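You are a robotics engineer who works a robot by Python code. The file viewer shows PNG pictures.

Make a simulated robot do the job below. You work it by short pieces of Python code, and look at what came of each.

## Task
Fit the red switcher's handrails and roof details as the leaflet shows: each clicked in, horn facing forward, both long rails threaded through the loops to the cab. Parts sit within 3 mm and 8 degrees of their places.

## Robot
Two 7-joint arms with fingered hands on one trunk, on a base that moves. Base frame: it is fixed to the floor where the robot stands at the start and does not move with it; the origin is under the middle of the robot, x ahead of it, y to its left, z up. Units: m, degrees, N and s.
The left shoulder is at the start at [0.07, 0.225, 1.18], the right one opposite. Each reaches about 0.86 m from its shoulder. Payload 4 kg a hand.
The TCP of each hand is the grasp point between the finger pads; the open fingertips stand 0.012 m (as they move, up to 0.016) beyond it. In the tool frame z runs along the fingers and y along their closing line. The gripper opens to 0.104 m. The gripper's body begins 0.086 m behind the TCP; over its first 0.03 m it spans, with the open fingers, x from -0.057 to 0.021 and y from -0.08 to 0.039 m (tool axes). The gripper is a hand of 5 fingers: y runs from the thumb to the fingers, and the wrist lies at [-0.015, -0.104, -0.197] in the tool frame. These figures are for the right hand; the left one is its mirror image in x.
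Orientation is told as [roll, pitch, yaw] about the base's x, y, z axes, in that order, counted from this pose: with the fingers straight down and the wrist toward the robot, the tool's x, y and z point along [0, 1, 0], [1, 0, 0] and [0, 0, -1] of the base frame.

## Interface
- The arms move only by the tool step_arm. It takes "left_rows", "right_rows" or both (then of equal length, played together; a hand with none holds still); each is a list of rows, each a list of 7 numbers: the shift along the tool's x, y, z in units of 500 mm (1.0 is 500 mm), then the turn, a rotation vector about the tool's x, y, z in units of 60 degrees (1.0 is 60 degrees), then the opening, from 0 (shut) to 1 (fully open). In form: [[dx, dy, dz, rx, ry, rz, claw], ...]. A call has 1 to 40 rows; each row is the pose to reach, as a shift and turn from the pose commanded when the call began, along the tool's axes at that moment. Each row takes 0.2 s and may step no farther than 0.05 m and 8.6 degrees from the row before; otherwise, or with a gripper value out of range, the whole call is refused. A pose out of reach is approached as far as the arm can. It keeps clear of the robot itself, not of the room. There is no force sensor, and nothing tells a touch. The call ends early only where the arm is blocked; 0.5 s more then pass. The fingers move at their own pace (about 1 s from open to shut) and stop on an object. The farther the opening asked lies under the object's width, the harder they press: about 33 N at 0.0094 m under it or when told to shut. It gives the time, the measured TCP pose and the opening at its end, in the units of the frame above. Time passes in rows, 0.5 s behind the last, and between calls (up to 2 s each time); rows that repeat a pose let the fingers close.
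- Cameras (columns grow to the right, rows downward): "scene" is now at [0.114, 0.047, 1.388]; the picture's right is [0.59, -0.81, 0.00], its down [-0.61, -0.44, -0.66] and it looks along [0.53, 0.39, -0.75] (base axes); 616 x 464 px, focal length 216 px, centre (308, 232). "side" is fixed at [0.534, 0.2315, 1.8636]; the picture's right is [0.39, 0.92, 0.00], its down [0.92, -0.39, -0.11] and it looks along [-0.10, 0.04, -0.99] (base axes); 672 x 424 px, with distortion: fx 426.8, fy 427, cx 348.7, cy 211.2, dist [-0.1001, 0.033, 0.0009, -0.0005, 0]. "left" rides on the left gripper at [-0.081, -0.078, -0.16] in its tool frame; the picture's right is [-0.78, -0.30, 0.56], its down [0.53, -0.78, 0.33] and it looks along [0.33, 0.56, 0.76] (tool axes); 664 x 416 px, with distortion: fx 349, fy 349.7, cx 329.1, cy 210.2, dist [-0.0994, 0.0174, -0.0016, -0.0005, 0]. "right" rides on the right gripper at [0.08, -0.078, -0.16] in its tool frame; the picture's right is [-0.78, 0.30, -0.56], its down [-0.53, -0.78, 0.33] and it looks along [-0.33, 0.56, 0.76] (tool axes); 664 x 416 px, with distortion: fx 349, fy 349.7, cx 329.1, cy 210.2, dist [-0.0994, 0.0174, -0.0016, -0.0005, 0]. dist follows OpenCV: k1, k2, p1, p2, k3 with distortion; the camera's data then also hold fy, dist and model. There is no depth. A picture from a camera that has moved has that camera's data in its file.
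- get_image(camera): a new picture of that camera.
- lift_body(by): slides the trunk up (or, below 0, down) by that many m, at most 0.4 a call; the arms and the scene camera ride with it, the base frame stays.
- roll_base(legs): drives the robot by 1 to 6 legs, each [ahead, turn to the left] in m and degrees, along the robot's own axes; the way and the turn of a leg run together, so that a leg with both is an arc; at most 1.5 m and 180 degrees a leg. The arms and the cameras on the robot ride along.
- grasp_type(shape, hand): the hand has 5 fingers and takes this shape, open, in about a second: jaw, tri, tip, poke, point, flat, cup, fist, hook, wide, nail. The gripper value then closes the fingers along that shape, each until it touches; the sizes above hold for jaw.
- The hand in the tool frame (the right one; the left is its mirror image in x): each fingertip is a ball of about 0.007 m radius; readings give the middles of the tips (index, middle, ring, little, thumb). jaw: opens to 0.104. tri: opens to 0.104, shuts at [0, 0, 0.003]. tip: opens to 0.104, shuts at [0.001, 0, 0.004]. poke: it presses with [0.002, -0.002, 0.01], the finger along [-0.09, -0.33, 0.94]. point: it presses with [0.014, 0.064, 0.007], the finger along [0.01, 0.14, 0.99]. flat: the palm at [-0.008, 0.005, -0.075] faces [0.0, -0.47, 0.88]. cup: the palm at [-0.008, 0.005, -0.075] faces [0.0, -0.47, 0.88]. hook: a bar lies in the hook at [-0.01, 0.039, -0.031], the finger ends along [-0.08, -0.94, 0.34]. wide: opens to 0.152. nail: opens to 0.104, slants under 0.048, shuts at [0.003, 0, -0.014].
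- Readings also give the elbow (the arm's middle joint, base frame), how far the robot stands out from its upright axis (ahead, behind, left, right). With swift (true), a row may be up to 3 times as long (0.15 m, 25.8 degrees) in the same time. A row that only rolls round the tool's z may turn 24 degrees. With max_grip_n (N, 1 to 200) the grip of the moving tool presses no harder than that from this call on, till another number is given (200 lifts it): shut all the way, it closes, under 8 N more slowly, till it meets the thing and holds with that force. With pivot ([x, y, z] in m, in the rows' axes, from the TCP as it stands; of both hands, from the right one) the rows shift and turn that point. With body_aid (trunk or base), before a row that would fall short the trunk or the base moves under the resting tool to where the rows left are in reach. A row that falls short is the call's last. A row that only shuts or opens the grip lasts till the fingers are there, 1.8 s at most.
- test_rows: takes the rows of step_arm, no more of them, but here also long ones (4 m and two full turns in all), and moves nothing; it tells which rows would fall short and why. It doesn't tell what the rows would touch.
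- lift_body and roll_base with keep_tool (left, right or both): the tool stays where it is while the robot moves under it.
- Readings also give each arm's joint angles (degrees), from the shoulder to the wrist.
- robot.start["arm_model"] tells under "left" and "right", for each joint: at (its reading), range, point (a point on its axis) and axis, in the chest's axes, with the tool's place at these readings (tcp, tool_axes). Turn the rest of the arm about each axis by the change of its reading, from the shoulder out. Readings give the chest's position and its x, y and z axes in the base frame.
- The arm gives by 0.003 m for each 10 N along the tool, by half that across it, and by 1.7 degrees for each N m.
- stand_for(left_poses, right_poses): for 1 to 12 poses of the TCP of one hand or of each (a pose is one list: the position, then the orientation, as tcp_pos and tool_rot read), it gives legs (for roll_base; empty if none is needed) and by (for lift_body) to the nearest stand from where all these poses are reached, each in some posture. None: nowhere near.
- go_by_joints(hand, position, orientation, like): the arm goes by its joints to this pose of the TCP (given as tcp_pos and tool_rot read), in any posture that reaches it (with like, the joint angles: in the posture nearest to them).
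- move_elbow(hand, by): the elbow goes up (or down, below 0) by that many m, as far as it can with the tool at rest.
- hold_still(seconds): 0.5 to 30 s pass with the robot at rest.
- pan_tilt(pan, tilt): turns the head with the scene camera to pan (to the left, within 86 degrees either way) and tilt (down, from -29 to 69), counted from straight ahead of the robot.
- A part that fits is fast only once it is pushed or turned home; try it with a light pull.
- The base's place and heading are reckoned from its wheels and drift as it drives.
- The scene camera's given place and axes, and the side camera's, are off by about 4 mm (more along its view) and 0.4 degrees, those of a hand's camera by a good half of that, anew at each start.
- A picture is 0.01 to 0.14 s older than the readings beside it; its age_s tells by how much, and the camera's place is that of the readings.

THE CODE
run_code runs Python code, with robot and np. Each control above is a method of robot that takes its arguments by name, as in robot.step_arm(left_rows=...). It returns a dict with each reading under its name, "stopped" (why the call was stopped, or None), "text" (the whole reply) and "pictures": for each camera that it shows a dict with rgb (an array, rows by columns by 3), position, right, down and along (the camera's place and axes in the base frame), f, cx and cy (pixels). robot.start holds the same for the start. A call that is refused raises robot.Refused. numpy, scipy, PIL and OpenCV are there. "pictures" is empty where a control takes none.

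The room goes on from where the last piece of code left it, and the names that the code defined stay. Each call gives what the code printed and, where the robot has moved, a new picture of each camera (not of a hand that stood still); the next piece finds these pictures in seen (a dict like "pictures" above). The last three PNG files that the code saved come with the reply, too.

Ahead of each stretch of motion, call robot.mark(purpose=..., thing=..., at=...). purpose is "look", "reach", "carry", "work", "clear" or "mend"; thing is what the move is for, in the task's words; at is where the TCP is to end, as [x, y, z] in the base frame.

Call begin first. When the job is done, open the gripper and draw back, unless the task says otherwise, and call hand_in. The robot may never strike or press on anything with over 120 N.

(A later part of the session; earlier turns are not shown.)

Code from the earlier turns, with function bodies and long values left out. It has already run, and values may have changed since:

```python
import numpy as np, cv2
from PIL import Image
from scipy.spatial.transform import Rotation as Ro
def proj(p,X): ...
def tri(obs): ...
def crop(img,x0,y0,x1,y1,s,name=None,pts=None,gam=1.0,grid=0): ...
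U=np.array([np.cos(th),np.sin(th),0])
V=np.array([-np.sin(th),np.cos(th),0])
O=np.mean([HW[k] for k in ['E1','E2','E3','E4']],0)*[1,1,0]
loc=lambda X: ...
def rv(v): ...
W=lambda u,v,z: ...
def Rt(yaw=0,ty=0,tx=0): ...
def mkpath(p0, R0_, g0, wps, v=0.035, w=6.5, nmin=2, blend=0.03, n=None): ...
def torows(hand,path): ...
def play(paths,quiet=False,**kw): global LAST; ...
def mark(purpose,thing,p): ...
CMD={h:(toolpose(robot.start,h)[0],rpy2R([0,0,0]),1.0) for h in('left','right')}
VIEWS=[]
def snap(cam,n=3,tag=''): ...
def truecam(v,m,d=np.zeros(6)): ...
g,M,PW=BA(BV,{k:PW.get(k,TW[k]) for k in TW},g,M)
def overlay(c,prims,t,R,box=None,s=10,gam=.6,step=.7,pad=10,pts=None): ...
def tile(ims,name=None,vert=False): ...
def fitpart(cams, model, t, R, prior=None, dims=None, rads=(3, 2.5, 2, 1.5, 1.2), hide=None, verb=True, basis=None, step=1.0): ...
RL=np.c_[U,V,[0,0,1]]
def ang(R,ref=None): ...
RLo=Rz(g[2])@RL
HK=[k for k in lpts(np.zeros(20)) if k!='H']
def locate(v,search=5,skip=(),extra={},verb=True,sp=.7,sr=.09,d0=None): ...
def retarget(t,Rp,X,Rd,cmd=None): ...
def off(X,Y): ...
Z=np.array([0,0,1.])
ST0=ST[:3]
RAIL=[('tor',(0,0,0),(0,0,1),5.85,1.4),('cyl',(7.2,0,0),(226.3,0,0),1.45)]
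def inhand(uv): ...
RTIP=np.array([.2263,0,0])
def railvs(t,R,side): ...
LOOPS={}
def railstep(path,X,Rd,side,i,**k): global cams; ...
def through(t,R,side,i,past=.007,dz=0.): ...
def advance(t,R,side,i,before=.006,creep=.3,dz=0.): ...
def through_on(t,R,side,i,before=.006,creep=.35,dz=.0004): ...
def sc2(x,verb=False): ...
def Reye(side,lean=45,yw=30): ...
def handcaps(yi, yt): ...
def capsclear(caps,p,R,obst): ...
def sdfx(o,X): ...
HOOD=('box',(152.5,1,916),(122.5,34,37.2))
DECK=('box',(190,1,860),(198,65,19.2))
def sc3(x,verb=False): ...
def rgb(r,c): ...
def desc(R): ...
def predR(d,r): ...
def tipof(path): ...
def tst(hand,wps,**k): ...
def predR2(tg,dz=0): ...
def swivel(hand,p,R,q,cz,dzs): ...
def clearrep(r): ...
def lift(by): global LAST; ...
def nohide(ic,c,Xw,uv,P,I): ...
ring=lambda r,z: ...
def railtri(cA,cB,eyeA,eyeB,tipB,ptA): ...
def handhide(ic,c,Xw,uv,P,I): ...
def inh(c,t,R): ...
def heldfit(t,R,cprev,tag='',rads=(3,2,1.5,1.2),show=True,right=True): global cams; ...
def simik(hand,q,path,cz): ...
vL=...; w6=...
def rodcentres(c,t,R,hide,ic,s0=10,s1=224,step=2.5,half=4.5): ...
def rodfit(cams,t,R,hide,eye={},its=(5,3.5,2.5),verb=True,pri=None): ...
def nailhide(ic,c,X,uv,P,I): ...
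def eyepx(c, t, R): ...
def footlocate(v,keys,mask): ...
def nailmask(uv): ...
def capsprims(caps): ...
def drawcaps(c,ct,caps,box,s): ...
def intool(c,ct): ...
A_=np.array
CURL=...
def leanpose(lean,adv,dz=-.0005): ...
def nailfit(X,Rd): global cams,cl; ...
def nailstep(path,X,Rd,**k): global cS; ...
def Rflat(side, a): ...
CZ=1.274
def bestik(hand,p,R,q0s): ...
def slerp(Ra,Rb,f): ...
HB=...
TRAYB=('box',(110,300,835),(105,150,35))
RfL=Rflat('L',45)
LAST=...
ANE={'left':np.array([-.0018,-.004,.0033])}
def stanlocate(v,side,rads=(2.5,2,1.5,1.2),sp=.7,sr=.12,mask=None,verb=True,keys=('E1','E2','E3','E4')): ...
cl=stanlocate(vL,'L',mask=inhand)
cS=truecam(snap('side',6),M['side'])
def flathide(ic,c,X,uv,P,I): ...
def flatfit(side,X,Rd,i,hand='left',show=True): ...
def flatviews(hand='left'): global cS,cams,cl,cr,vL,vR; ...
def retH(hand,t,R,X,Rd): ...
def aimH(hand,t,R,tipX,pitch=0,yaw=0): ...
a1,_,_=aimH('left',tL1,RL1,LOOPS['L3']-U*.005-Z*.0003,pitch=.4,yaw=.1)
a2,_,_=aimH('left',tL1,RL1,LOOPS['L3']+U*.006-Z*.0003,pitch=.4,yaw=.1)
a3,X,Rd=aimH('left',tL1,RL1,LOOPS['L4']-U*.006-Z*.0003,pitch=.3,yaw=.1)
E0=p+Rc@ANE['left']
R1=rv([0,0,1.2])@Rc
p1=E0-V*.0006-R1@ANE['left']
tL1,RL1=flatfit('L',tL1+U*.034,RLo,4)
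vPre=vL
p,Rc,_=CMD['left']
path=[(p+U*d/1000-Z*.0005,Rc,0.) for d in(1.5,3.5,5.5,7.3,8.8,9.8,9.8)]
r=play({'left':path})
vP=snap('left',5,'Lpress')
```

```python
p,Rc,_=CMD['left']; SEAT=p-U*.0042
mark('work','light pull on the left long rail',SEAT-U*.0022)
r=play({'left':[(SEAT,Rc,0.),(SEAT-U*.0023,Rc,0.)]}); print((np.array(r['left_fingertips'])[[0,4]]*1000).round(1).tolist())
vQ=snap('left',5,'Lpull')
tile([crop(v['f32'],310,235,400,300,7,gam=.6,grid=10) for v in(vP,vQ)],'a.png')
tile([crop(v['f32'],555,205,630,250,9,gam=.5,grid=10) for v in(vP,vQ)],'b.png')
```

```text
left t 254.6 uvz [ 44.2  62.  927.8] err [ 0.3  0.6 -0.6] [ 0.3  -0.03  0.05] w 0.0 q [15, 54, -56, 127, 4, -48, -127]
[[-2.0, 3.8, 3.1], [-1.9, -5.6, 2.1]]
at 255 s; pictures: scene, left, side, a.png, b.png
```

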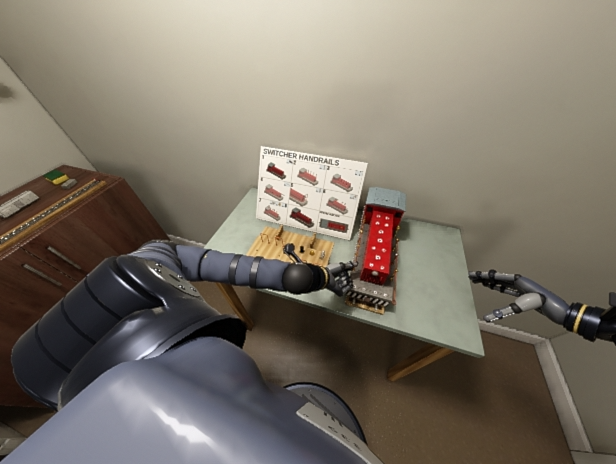

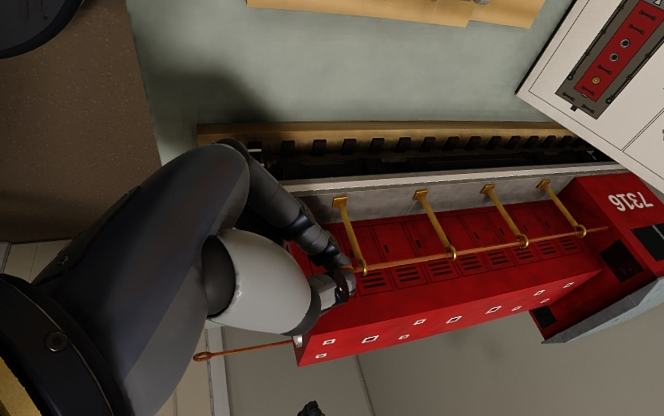

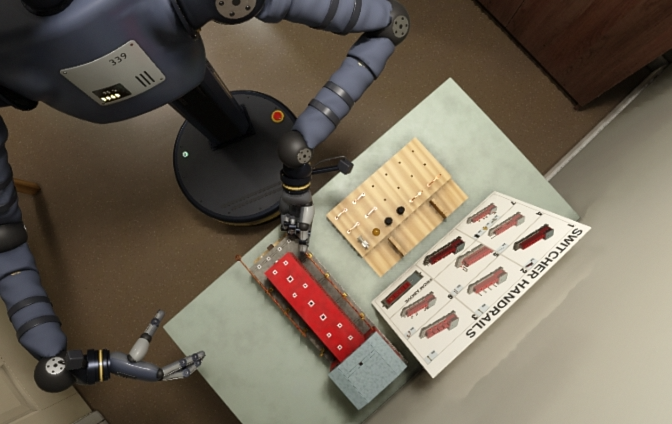

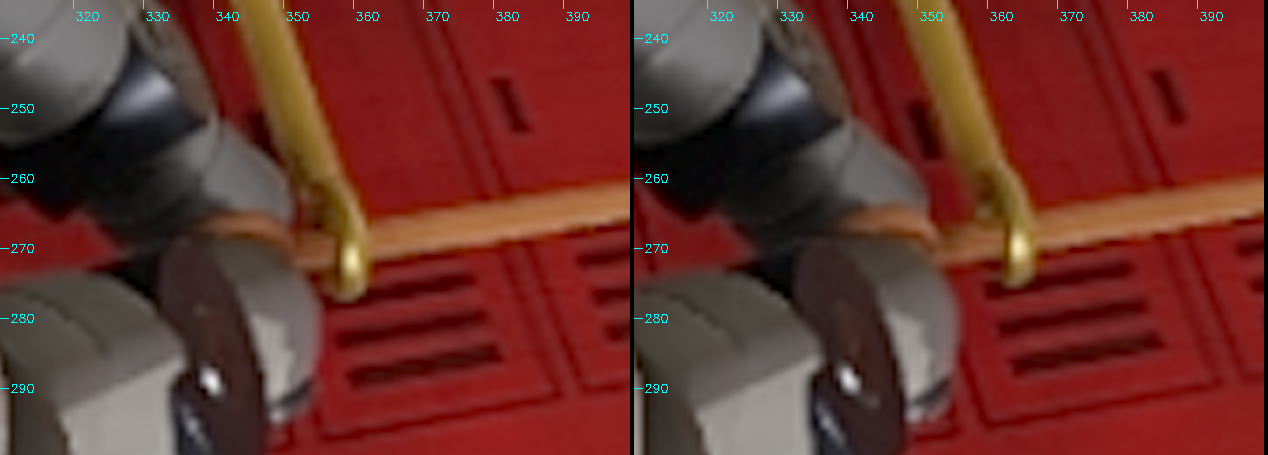

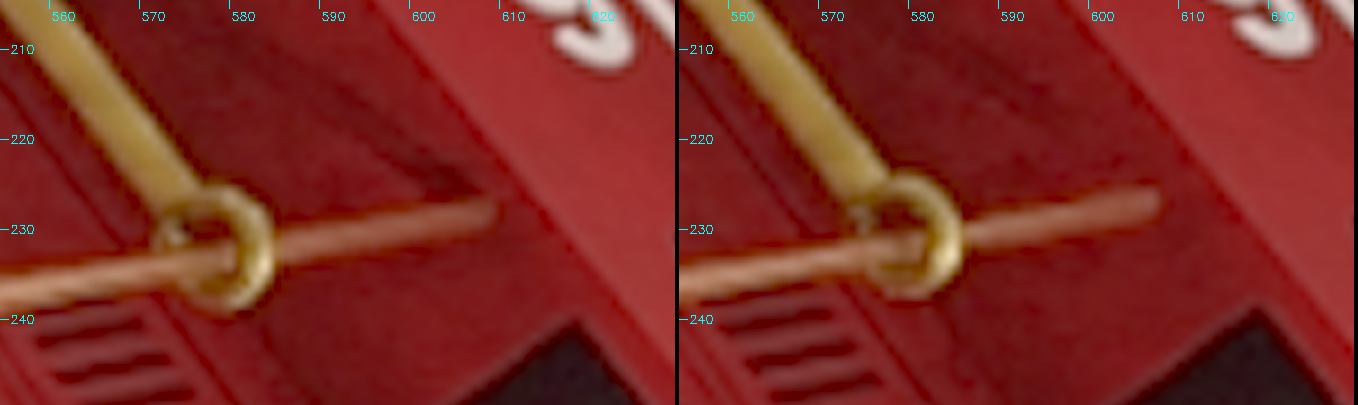

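```python
vR=snap('right',5); cr=locate(vR,d0=w6['d']); print('before',w6['d'].round(2))
cQ=locate(vQ,search=4,skip=['E1','E2','E3','E4'])
ft=np.array(LAST['left_fingertips']); mid=cQ['tp']+cQ['tR']@((ft[0]+ft[4])/2)
cams=[cQ,cr,cS]; t_,R__=rodfit([cQ],tL1+U*.003,RLo,flathide,pri=lambda t,R:np.r_[(t-mid)*1000/.5,(t+R@RTIP-LOOPS['L4'])@V*1000/.5]); railvs(t_,R__,'L')
tile([overlay(cQ,RAIL,t_,R__@rv([ro,0,0]),box=(320,255,362,285),s=11,step=1,gam=.5) for ro in(-12,0,12)],'a.png')
ims=[]
for v in VIEWS:
    if v['cam']=='left' and v['tag'] in('rail2lift','overrail'): ims.append(crop(v['f32'],0,90,260,330,3.2,gam=.7))
tile(ims,'b.png')
vv=[v for v in VIEWS if v['cam']=='right' and v['tag']=='risen'][0]; crop(vv['f32'],25,30,170,200,6,'c.png',gam=1.2)
```

```text
right marks ['G1a', 'G1b', 'G2a', 'G2b', 'G3a', 'G3b', 'G4a', 'G4b', 'E1', 'E2', 'E3', 'E4', 'B', 'S1', 'S2'] rms 0.06 d [-0.06  0.36 -0.24  0.    0.02  0.  ] true-cmd [ 0.24 -0.58  0.47] [-0.14 -0.07 -0.02]
before [-0.37 -0.29  0.03  0.03 -0.   -0.01]
left marks ['G1a', 'G1b', 'G2a', 'G2b', 'G3b', 'B', 'S1', 'S2'] rms 0.04 d [ 0.68 -0.78  0.41  0.   -0.03 -0.12] true-cmd [ 0.4  -0.48  0.69] [ 0.26 -0.11 -0.03]
  n 40 span [22, 222] rms px 0.14;
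 eye [ 47.6  60.7 929.6] tip [273.9  60.  929.2] roll,pitch(down),yaw [-0.    0.09 -0.11]
  loop 1 rod-loop v,z [0.46 0.99] tip to go -212.6;  loop 2 rod-loop v,z [0.34 0.89] tip to go -152.6;  loop 3 rod-loop v,z [0.22 0.79] tip to go -92.5;  loop 4 rod-loop v,z [0.1 0.7] tip to go -32.5;
at 255 s; pictures: a.png, b.png, c.png
```

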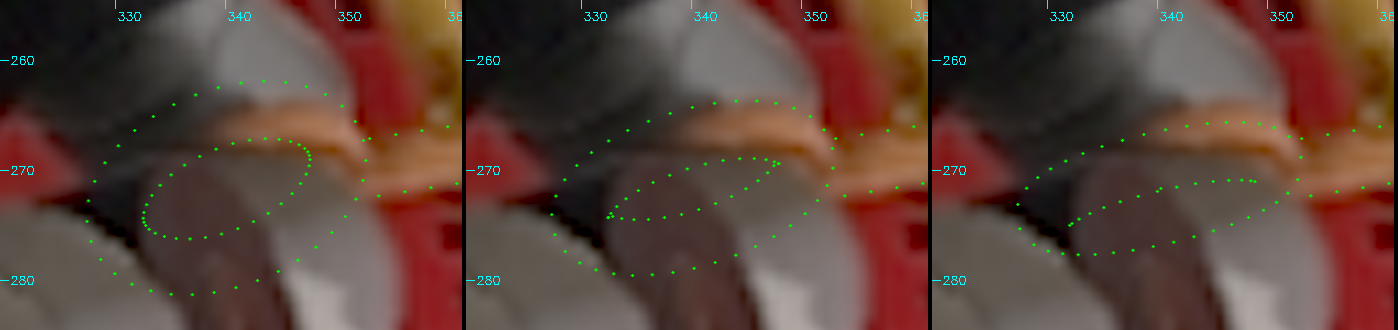

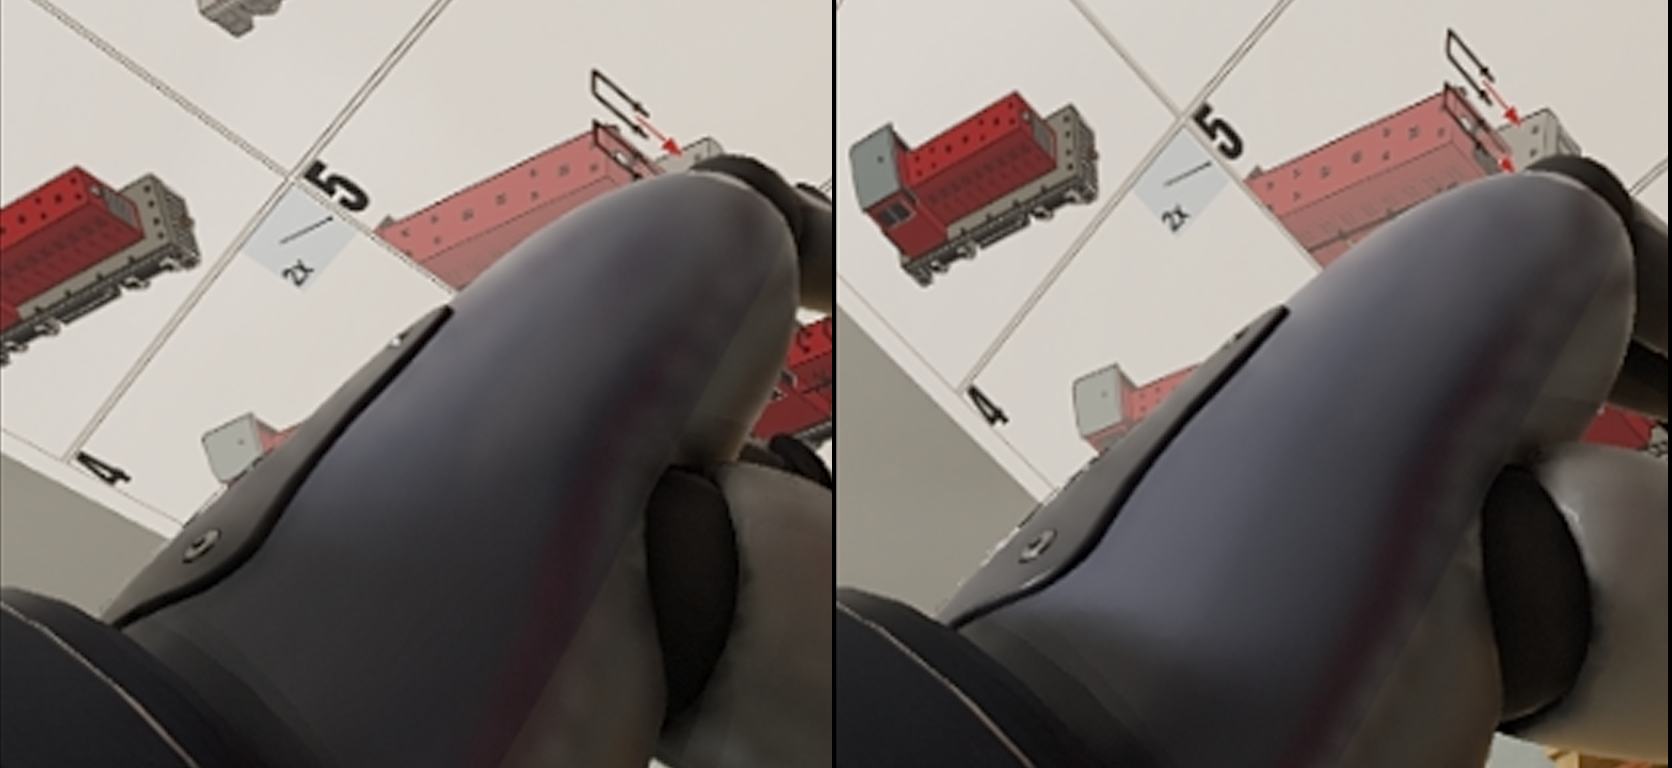

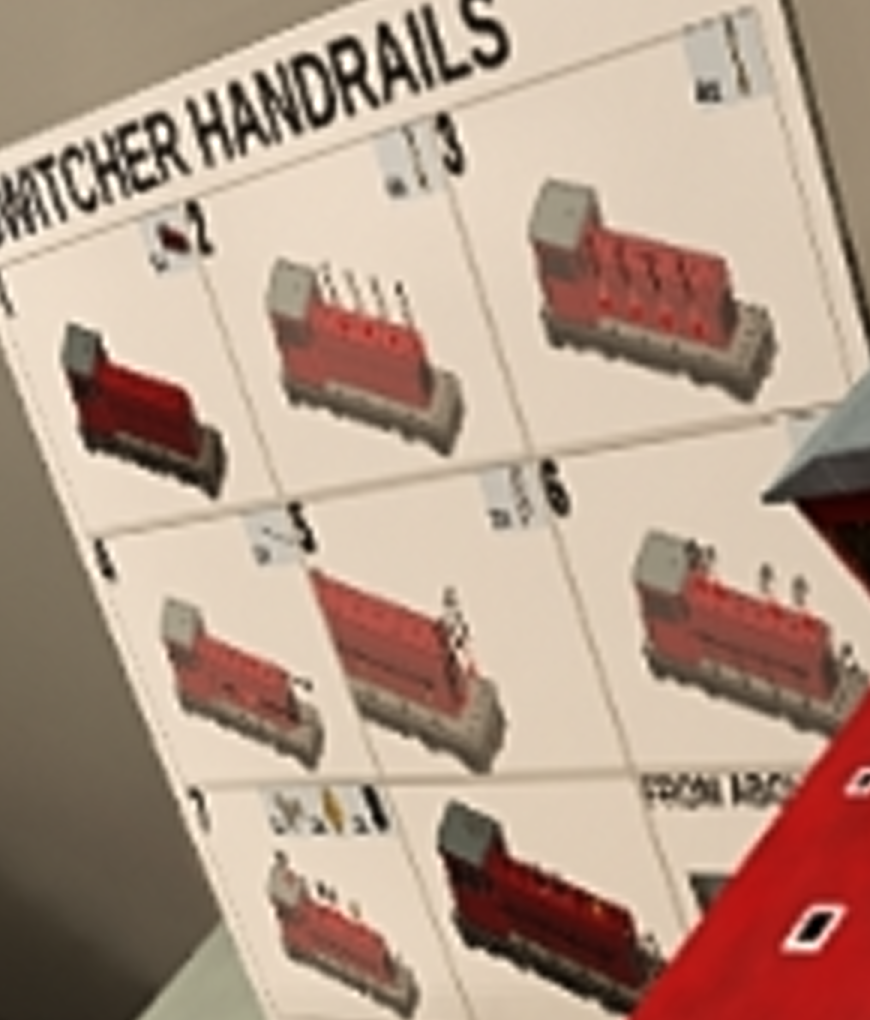

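```python
p,Rc,_=CMD['left']; c_=-Z*.0009-V*.0002
mark('work','press the left long rail home',p+U*.003)
r=play({'left':[(p+c_+U*d/1000,Rc,0.) for d in(0.5,2.5,4.5,6.5,8.3,9.5,9.5)]},max_grip_n=11); print((np.array(r['left_fingertips'])[[0,4]]*1000).round(1).tolist())
vP=snap('left',5,'Lpress2'); cP=locate(vP,search=4,skip=['E1','E2','E3','E4'])
SEAT=p+c_+U*.0027
mark('work','light pull on the left long rail',SEAT-U*.002)
r=play({'left':[(SEAT+U*.002,Rc,0.),(SEAT,Rc,0.),(SEAT-U*.002,Rc,0.)]}); print((np.array(r['left_fingertips'])[[0,4]]*1000).round(1).tolist())
vQ=snap('left',5,'Lpull2'); cQ=locate(vQ,search=4,skip=['E1','E2','E3','E4'])
tile([crop(v['f32'],310,235,400,300,7,gam=.6,grid=10) for v in(vP,vQ)],'a.png')
tile([crop(v['f32'],555,205,630,250,9,gam=.5,grid=10) for v in(vP,vQ)],'b.png')
```

```text
left t 256.4 uvz [ 53.2  61.3 926.8] err [-0.2  0.  -0.7] [ 0.26 -0.13  0.05] w 0.0 q [16, 54, -56, 125, 5, -47, -127]
[[-4.5, -6.6, -0.1], [6.4, 2.1, -1.3]]
left marks ['G1a', 'G1b', 'G2a', 'G3a', 'G3b', 'G4a', 'B', 'S1', 'S2'] rms 0.08 d [ 0.53 -1.32  0.22 -0.06  0.07 -0.11] true-cmd [-0.15 -1.27 -0.02] [ 0.21 -0.11 -0.04]
left t 257.9 uvz [ 44.4  60.8 926.3] err [-0.2 -0.5 -1.2] [ 0.29 -0.13  0.05] w 0.0 q [15, 54, -56, 126, 3, -47, -127]
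[[-3.4, -5.6, 1.4], [6.4, 2.1, -1.3]]
left marks ['G1a', 'G3a', 'G4a', 'B', 'S1', 'S2'] rms 0.10 d [ 0.15 -0.86  0.79 -0.02  0.03 -0.07] true-cmd [ 0.19 -1.12 -0.5 ] [ 0.26 -0.12  0.  ]
at 258 s; pictures: scene, side, a.png, b.png
```

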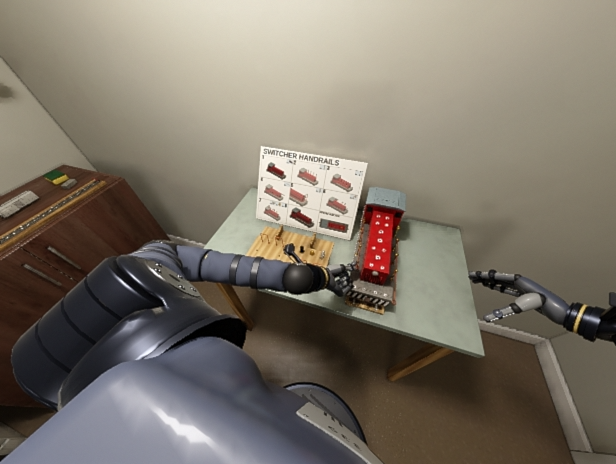

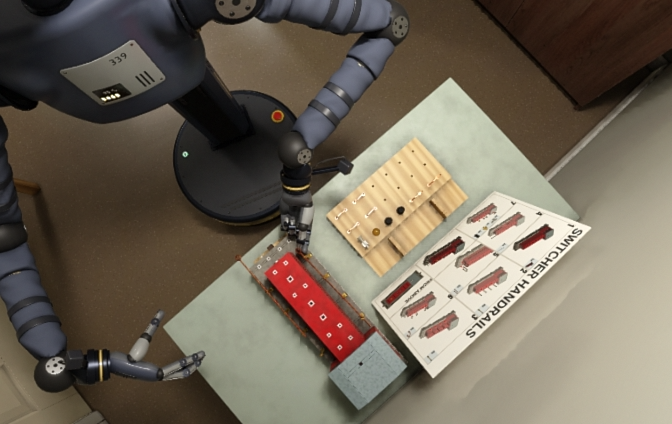

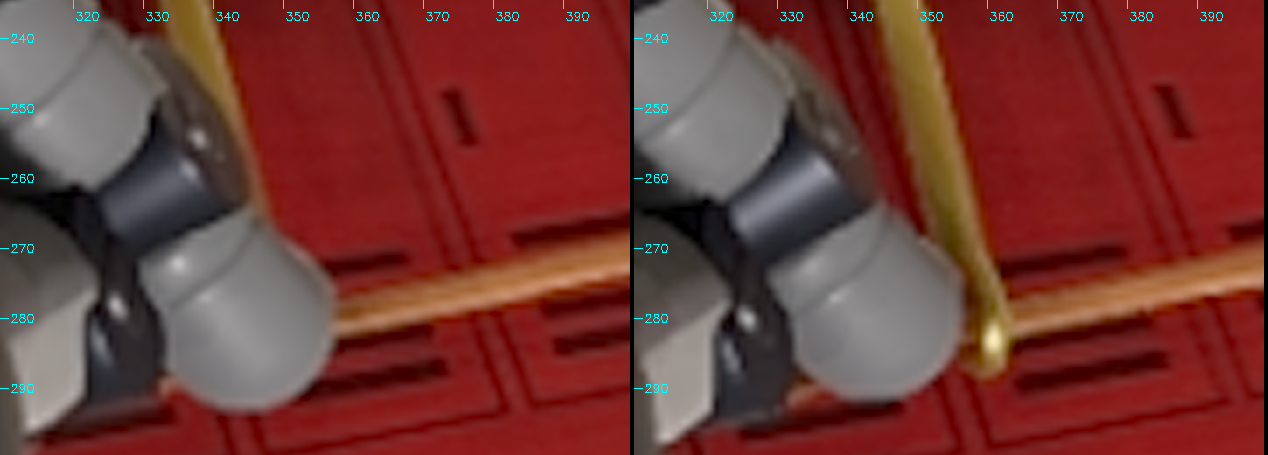

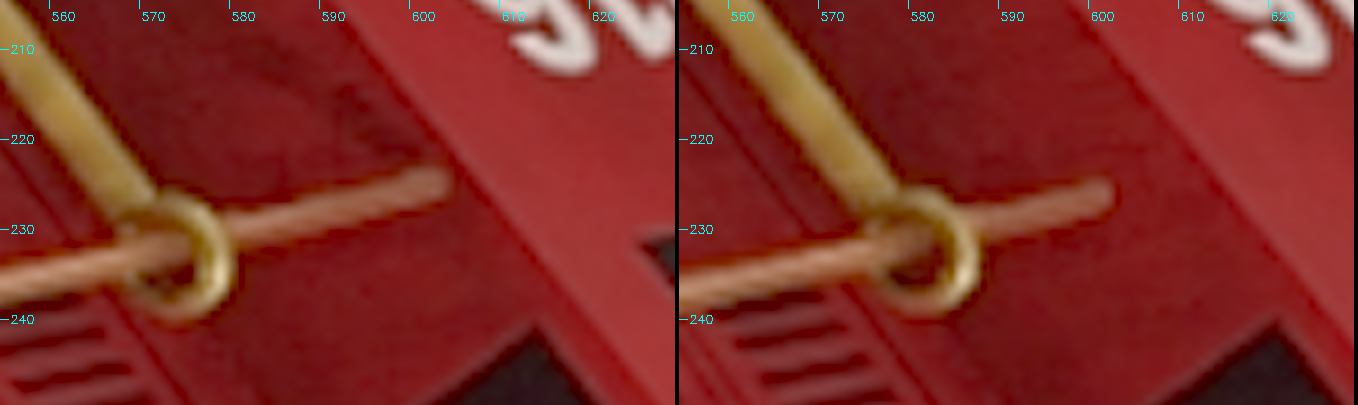

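```python
im=crop(vQ['f32'],280,170,640,330,4.5,gam=.6,grid=20,pts=proj(cQ,[LOOPS['L%d'%i] for i in(1,2,3,4)]+[PW['L%d'%i] for i in(1,2,3,4)]))
Image.fromarray(im).save('a.png')
vR=snap('right',5); cr=locate(vR,d0=w6['d']); vS=snap('side',6); vC=snap('scene',6)
tile([crop(vR['f32'],70,170,170,270,7,gam=.5),crop(vS['f32'],280,225,340,285,11,gam=.7)],'b.png')
for i in(1,2,3,4):
    k='L%d'%i; best=[]
    for dz in(0,3,6,9):
        t,R,_=fitpart([cQ],ST0,PW[k]+Z*(.00235+dz/1000),RLo,rads=(2.5,2,1.5,1.2),verb=False,hide=lambda ic,c,X,uv,P,I:inhand(uv),prior=lambda a,b:np.r_[(a-PW[k])[:2]*1000/.3,ang(b,RLo)/2]); best.append((round(FITQ),off(t,PW[k]+Z*.00235).tolist(),ang(R,RLo).round(1).tolist()))
    print(k,max(best))
```

```text
right marks ['G1a', 'G1b', 'G2a', 'G2b', 'G3a', 'G3b', 'G4a', 'E1', 'E2', 'E3', 'E4', 'B', 'S1', 'S2'] rms 0.08 d [-0.12  0.38 -0.2  -0.01  0.    0.  ] true-cmd [ 0.15 -0.49  0.51] [-0.16 -0.07 -0.02]
L1 (31, [-0.58, -0.23, 3.51], [2.1, 1.8, -1.5])
L2 (53, [-0.5, -0.36, 2.48], [3.8, 2.7, -1.9])
L3 (90, [-0.29, -0.1, 0.78], [0.4, -1.1, 1.2])
L4 (80, [-0.24, 0.14, -0.53], [-0.1, 1.1, -1.8])
at 258 s; pictures: a.png, b.png
```

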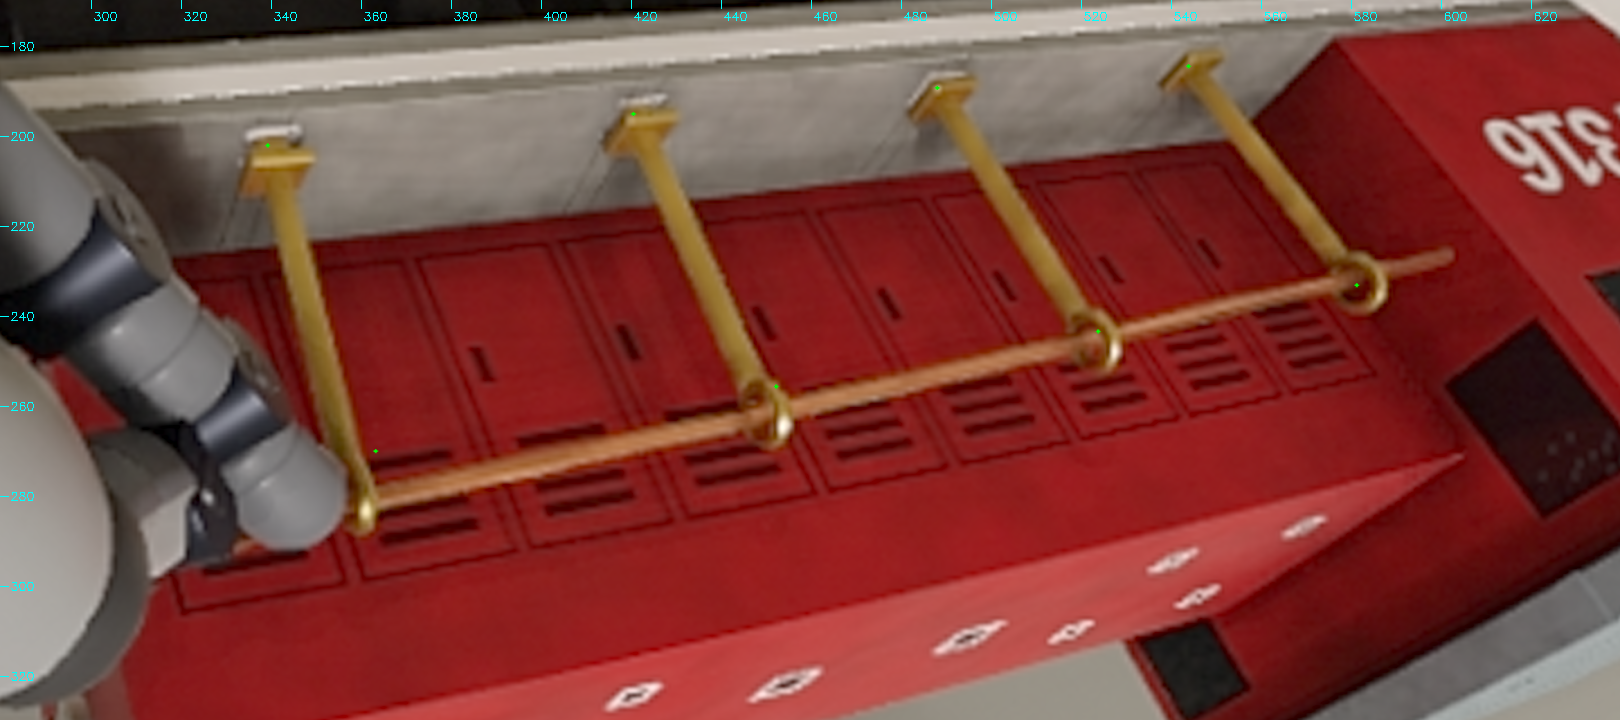

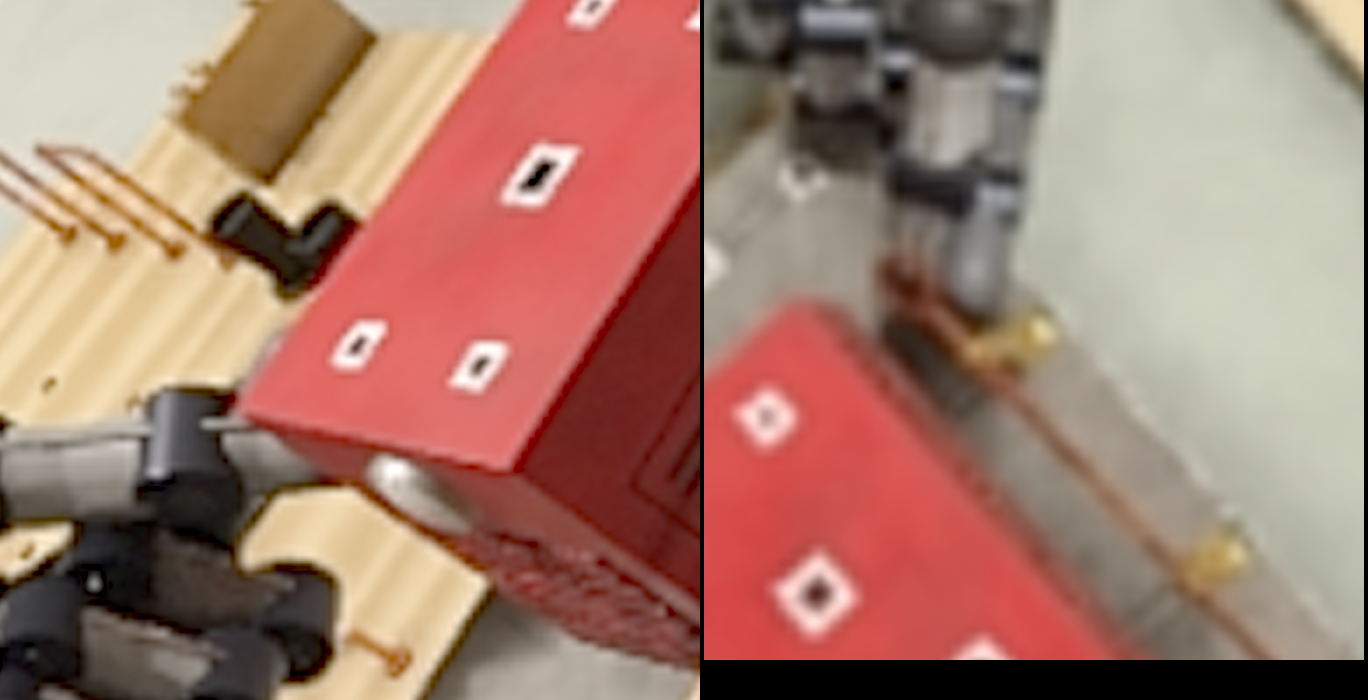

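```python
cS=truecam(vS,M['side']); cC=truecam(vC,M['scene'])
L1t,res=tri([(cQ,(359.3,282)),(cS,(304.6,257))]); print('L1 loop',(loc(L1t)*1000).round(1),res)
L2t,res=tri([(cQ,(450,262)),(cS,(323.8,277.3))]); print('L2 loop',(loc(L2t)*1000).round(1),res)
tipX=W(266,60.5,927.3); d=(tipX-L1t)/np.linalg.norm(tipX-L1t); y=np.cross(Z,d); y/=np.linalg.norm(y); R__=np.c_[d,y,np.cross(d,y)]
cams=[cQ,cr,cS]; t_,R__=rodfit([cQ,cS,cS],tipX-d*.2263,R__,lambda ic,c,X,uv,P,I:(loc(X.T[:,0])[0]*0+(X-O)@U<.068)|np.any([np.abs((X-LOOPS['L%d'%j])@U)<.011 for j in(2,3,4)],0),pri=lambda t,R:(proj(cQ,t+R@RTIP)[0]-[602,226])/.5)
ft=np.array(LAST['left_fingertips']); T=cQ['tp']+ft[[0,4]]@cQ['tR'].T; print('index, thumb',[(loc(x)*1000).round(1) for x in T])
tile([overlay(cQ,RAIL,t_,R__@rv([ro,0,0]),box=(305,255,370,305),s=9,step=1.5,gam=.45,pts=proj(cQ,T)) for ro in(0,-50)],'a.png')
tile([overlay(cS,RAIL,t_,R__,box=(288,235,316,263),s=22,step=2,gam=.6,pts=proj(cS,T)),crop(vS['f32'],288,235,316,263,22,gam=.6),crop(vC['f32'],340,255,372,283,20,gam=.6)],'b.png')
```

```text
L1 loop [ 60.1  53.2 932.3] [array([ 0.64, -0.29]), array([-0.17, -0.07])]
L2 loop [121.1  55.7 930.7] [array([-0.02,  0.01]), array([0.01, 0.  ])]
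  n 39 span [28, 222] rms px 0.17;  n 13 span [38, 185] rms px 0.10;  n 13 span [38, 185] rms px 0.10;
 eye [ 41.   51.5 931.9] tip [267.   61.4 926.8] roll,pitch(down),yaw [0.01 1.3  2.58]
index, thumb [array([ 48.4,  61.6, 932.4]), array([ 39.4,  56.4, 925.1])]
at 258 s; pictures: a.png, b.png
```

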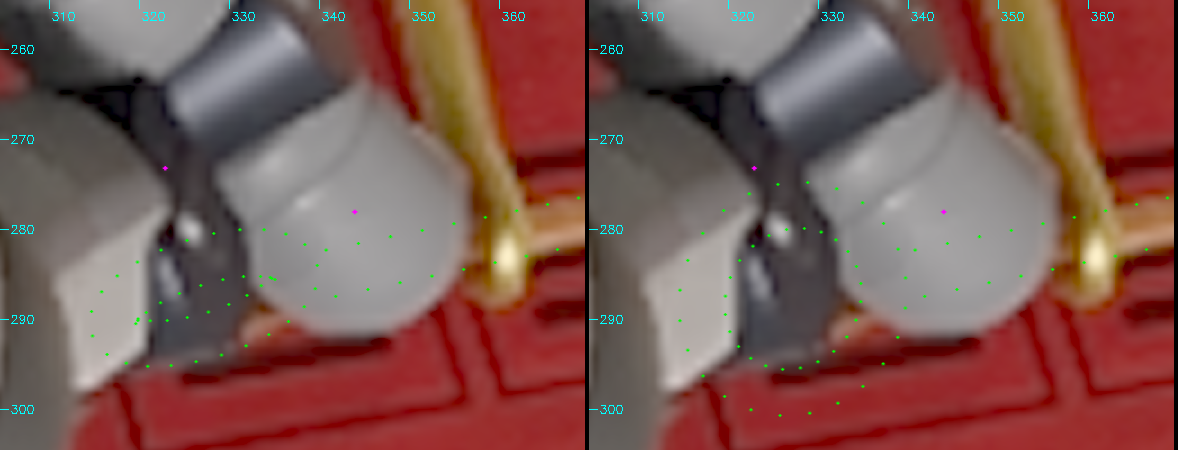

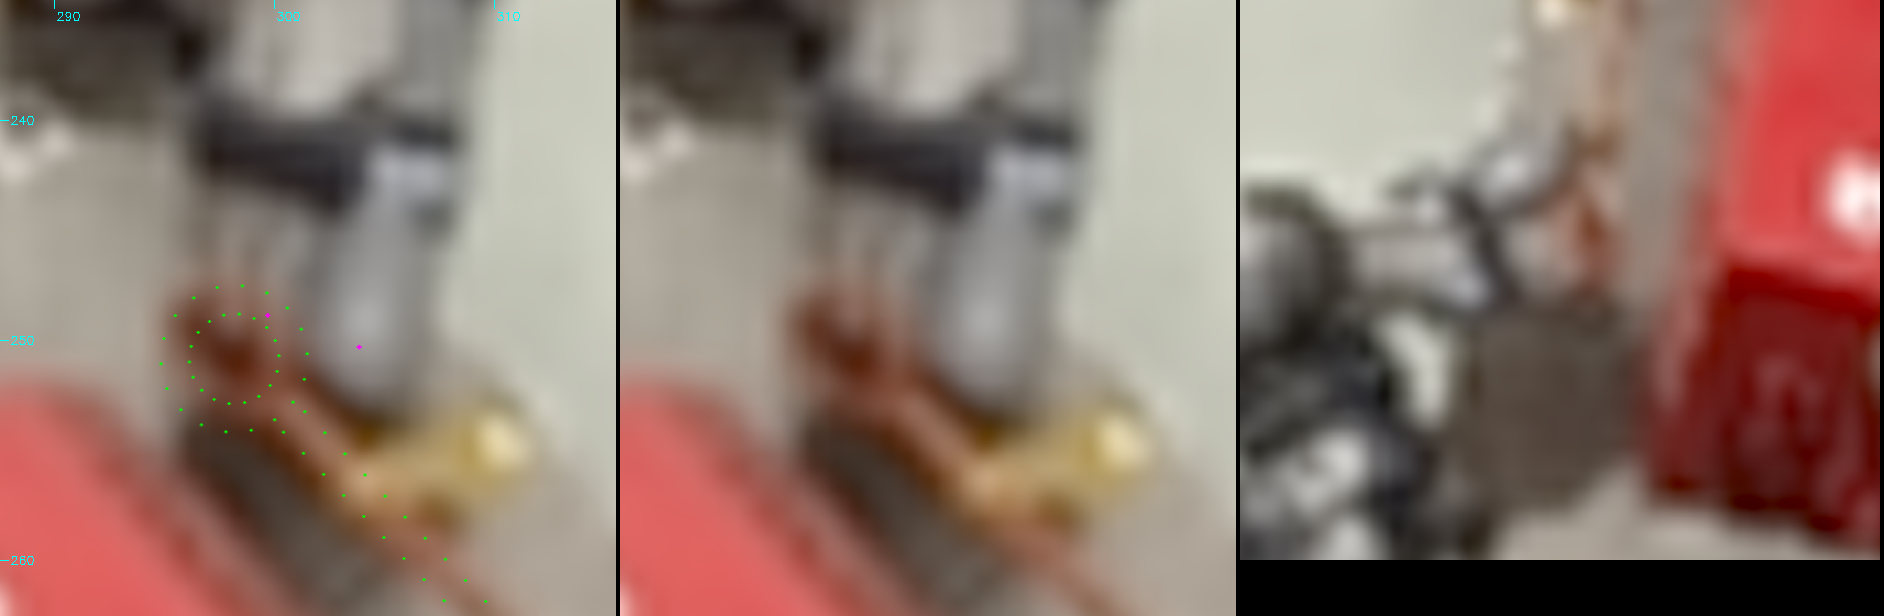

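```python
p,Rc,_=CMD['left']; D_=lambda u,v,z:RL@np.array([u,v,z])/1000
pe=p+D_(-10,26,-12)
mark('mend','left long rail and its stanchions',pe)
path=[(p+D_(*d),Rc,g) for d,g in[((-.2,1,-1),0),((-.6,3,-3.2),0),((-1.2,6,-6),0),((-2.2,10,-9),0),((-4.5,16,-11.5),0),((-8,22,-12),0),((-10,26,-12),.1),((-10,26,-12),.22),((-10,26,-12),.22)]]
r=play({'left':path},max_grip_n=6); print((np.array(r['left_fingertips'])[[0,4]]*1000).round(1).tolist())
vQ=snap('left',5,'Lfree'); cQ=locate(vQ,search=4,skip=['E1','E2','E3','E4']); vS=snap('side',6); cS=truecam(vS,M['side'])
crop(vQ['f32'],280,170,640,340,4.5,'a.png',gam=.6,grid=20,pts=proj(cQ,[LOOPS['L%d'%i] for i in(1,2,3,4)]+[PW['L%d'%i] for i in(1,2,3,4)]))
crop(vS['f32'],285,235,380,335,9,'b.png',gam=.7,grid=10,pts=proj(cS,[LOOPS['L%d'%i] for i in(1,2,3,4)]))
```

```text
left t 260.4 uvz [ 34.2  87.8 915.6] err [-0.4  0.5  0.1] [ 0.27 -0.23  0.15] w 0.0212 q [10, 58, -55, 127, 0, -43, -123]
[[-0.1, 17.8, 4.0], [-0.5, -19.1, 2.6]]
left marks ['G1a', 'G1b', 'B'] rms 0.10 d [-0.2  -0.85  0.57  0.    0.01 -0.05] true-cmd [-0.81  0.06  0.9 ] [ 0.28 -0.19  0.11]
at 260 s; pictures: scene, left, side, a.png, b.png
```

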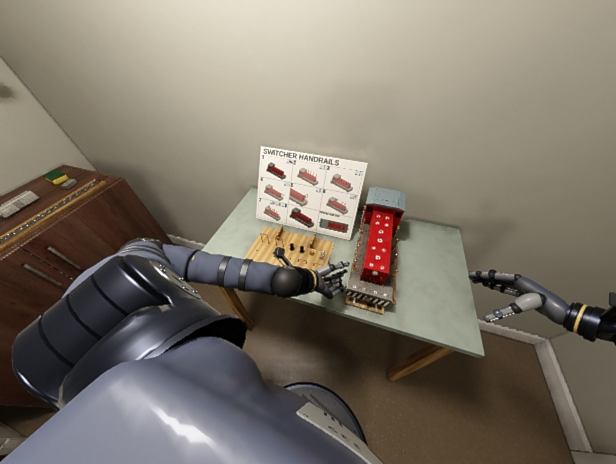

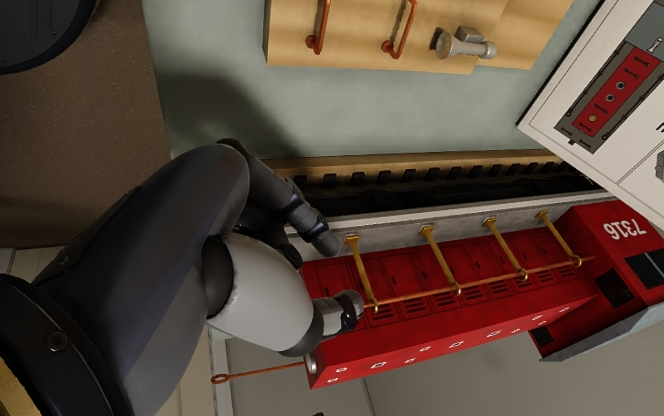

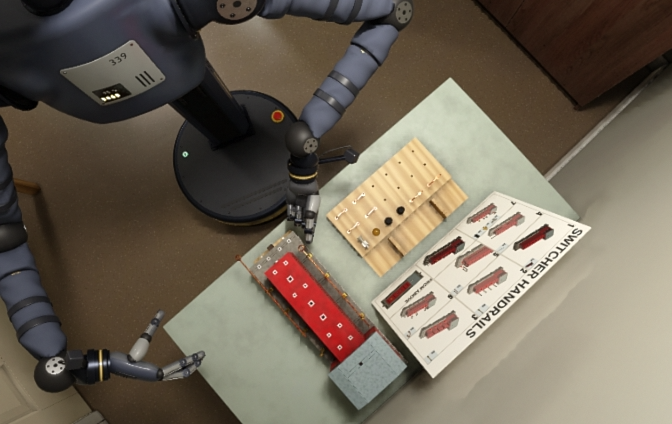

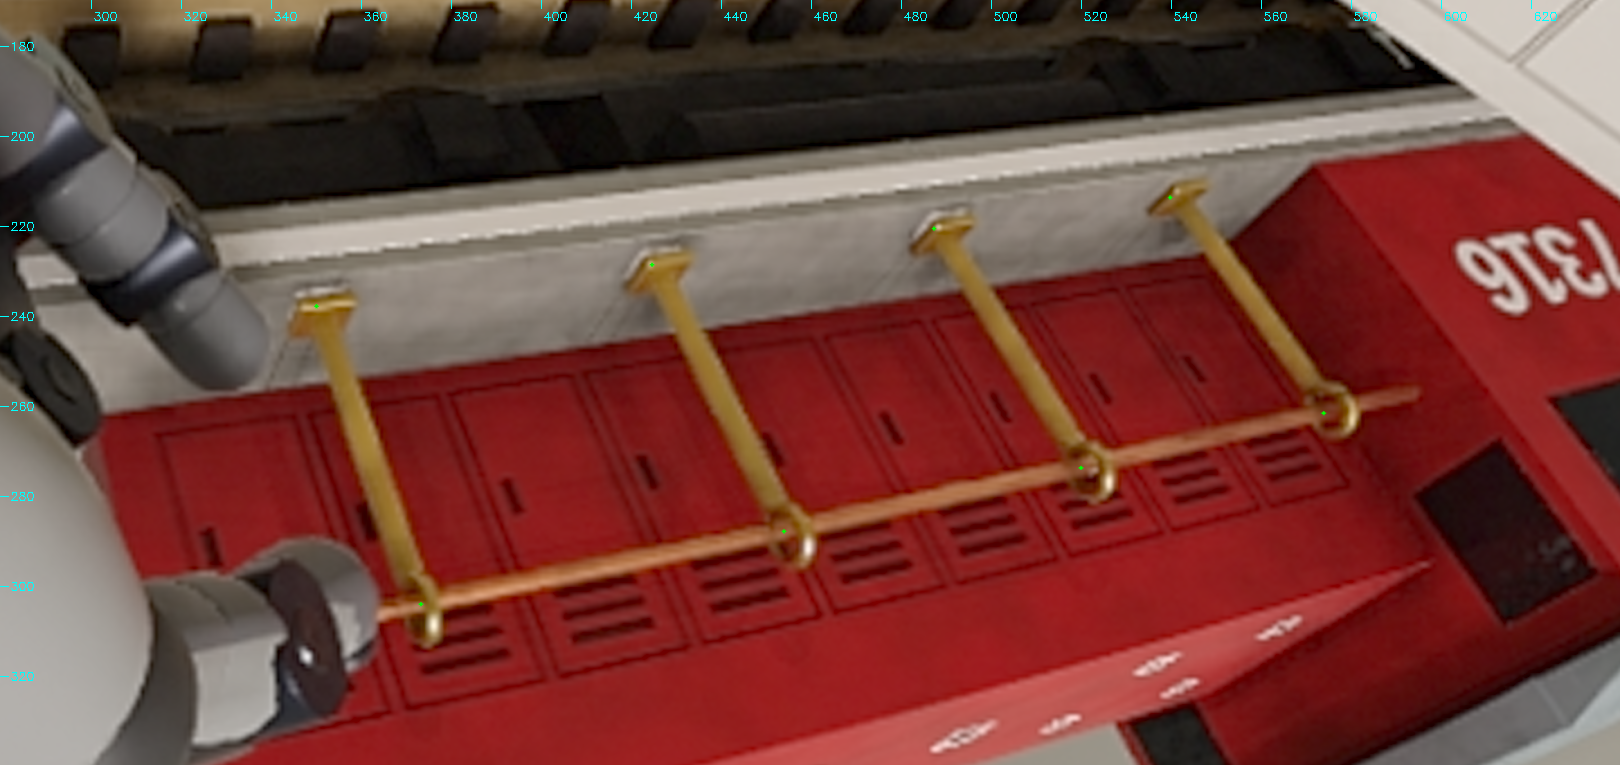

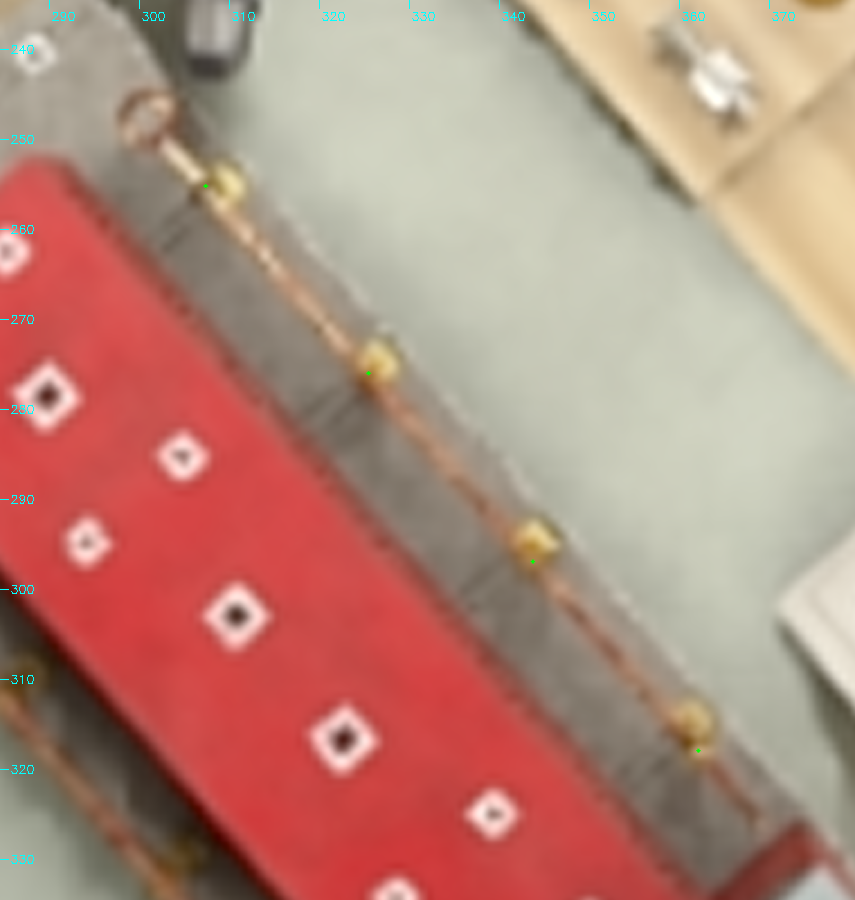

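```python
vUn=vQ; cUn=cQ
r=robot.grasp_type(shape='poke',hand='left'); LAST=r; CMD['left']=CMD['left'][:2]+(1.,)
print((np.array(r['left_fingertips'])*1000).round(1).tolist())
PK=np.array(r['left_fingertips'][0])
qL=np.array(r['left_joint angles']); p,Rc,g=CMD['left']
def Rpk(yaw,tilt=12): return Rt(yaw,0,0)@rv([-tilt,0,0])
for tl in(12,-12): print(tl,'finger dir',(RL.T@Rpk(-75,tl)@np.array([.09,-.33,.94])).round(2))
RpL=Rpk(-75,12)
ph=LOOPS['L1']+Z*(.0048+.0015+.007+.008)-RpL@PK
print('turn',np.degrees(Ro.from_matrix(RpL@Rc.T).magnitude()))
HP=CURL+[(A_([-2,-2,3.]),A_([-4,12,-35.]),8),(A_([-4,12,-35.]),A_([-14,33,-82.]),10),(A_([0,-20,-40.]),A_([5,-35,-70.]),20)]+HB[-3:]
RODL=('cyl',(33,60,928),(277,60,928),7)
def chkpath(path,H=None,obst=None):
    sim=simik('left',LAST['left_joint angles'],path,CZ); Q=np.array([q for q,_ in sim])
    print(len(path),'q min',Q.min(0).round(0),'max',Q.max(0).round(0),'end',Q[-1].round(0),'elbow',sim[-1][1].round(2))
    if H is not None: print('min clear',np.min([capsclear(H,a,b,obst) for a,b,_ in path],0).round(0))
    tx=robot.test_rows(left_rows=torows('left',path[:40]))['text'].split('\n')[0]; print(tx[:250]); return tx.startswith('every')
Rmid=slerp(RfL,leanpose(27,0)[1],.5)
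path=mkpath(p,Rc,1.,[(W(30,100,945),slerp(Rc,RpL,.3),1.),(W(55,75,975),slerp(Rc,RpL,.9),1.),(ph,RpL,1.)],v=.04,w=8,blend=.06)
chkpath(path,HP,[HOOD,DECK,TRAYB,RODL])
```

```text
[[-1.3, -1.2, 2.8], [8.9, -3.0, -45.1], [24.8, -6.5, -52.3], [38.1, -7.6, -59.0], [-13.6, 2.1, -36.6]]
12 finger dir [ 0.05  0.15 -0.99]
-12 finger dir [-0.05  0.52 -0.85]
turn 158.3405945541824
27 q min [  10.   31.  -55.  112.    0.  -75. -123.] max [ 17.  58. -14. 134.  62. -43. -29.] end [ 15.  31. -14. 112.  62. -72. -29.] elbow [0.16 0.39 1.01]
min clear [17. 22. 16.  7.]
every row is in reach
at 262 s; pictures: scene, left, side
```

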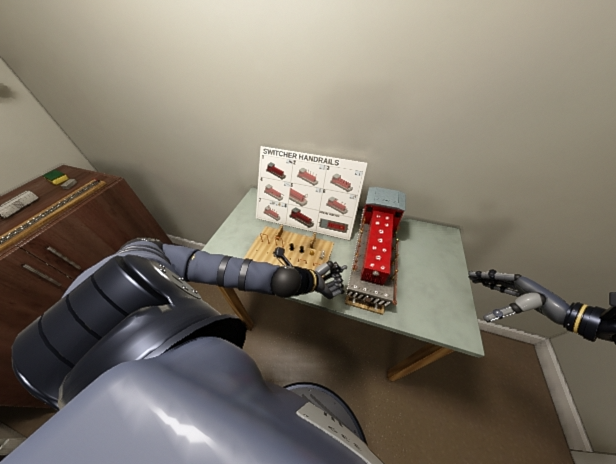

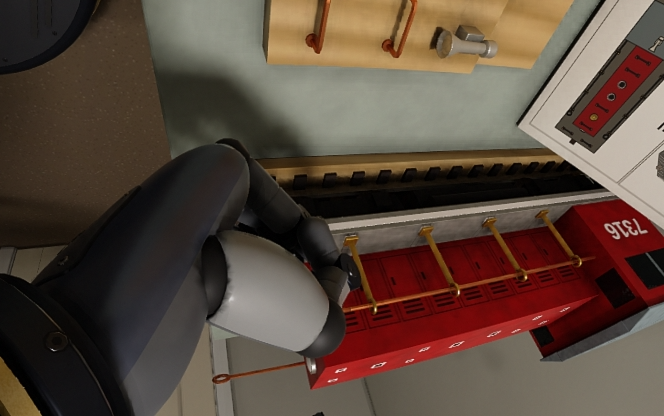

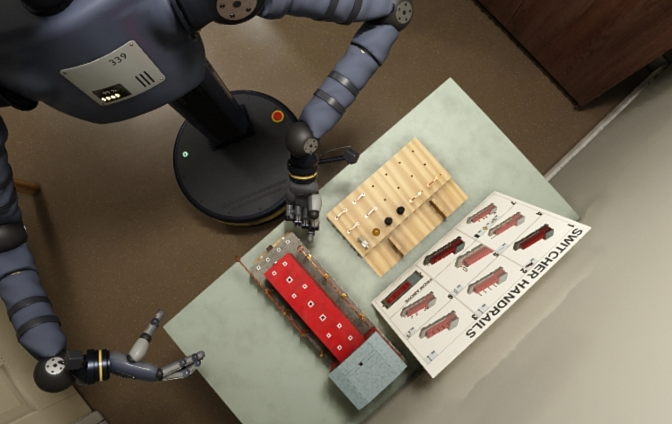

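```python
mark('mend','first left stanchion',ph-Z*.0095)
r=play({'left':path})
PKM=cv2.fillPoly(np.zeros((416,664),np.uint8),[np.array([(0,270),(30,280),(150,170),(215,137),(245,137),(300,180),(325,205),(345,245),(360,262),(364,290),(352,305),(350,335),(330,358),(305,362),(250,348),(203,325),(195,360),(158,416),(0,416)],np.int32)],1)>0
def pkmask(uv):
    q=np.round(uv).astype(int); ok=(q[:,0]>=0)&(q[:,0]<664)&(q[:,1]>=0)&(q[:,1]<416); o=np.ones(len(q),bool); o[ok]=PKM[q[ok,1],q[ok,0]]; return o
def lview(mask,n=4,tag='',skip=(),search=4):
    global vL,cl
    vL=snap('left',n,tag); c=truecam(vL,M['left']); cl=locate(vL,search=search,skip=[k for k in HK if mask(proj(c,PW[k]))[0]]+list(skip)); return cl
lview(pkmask,tag='pk1'); ft=np.array(r['left_fingertips']); B_=cl['tp']+cl['tR']@ft[0]
print('ball - loop',off(B_,LOOPS['L1']),(ft[0]*1000).round(1))
crop(vL['f32'],150,130,480,416,3.4,'a.png',gam=.6,grid=20,pts=proj(cl,[LOOPS['L1'],PW['L1'],LOOPS['L2'],PW['L2'],B_]))
```

```text
left t 267.8 uvz [ 62.7  60.  952.5] err [ 0.1  0.1 -0.4] [-0.07 -0.12 -0.23] w 0.0 q [16, 33, -15, 112, 62, -72, -29]
left marks ['G1a', 'G1b', 'E1', 'E2', 'E3', 'E4', 'B'] rms 0.06 d [-0.33  1.33  0.07  0.1   0.   -0.35] true-cmd [ 0.    2.18 -0.32] [ 0.06 -0.13 -0.6 ]
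ball - loop [-1.000e-02  3.000e-01  2.055e+01] [-1.8  0.5  3.6]
at 268 s; pictures: scene, left, side, a.png
```

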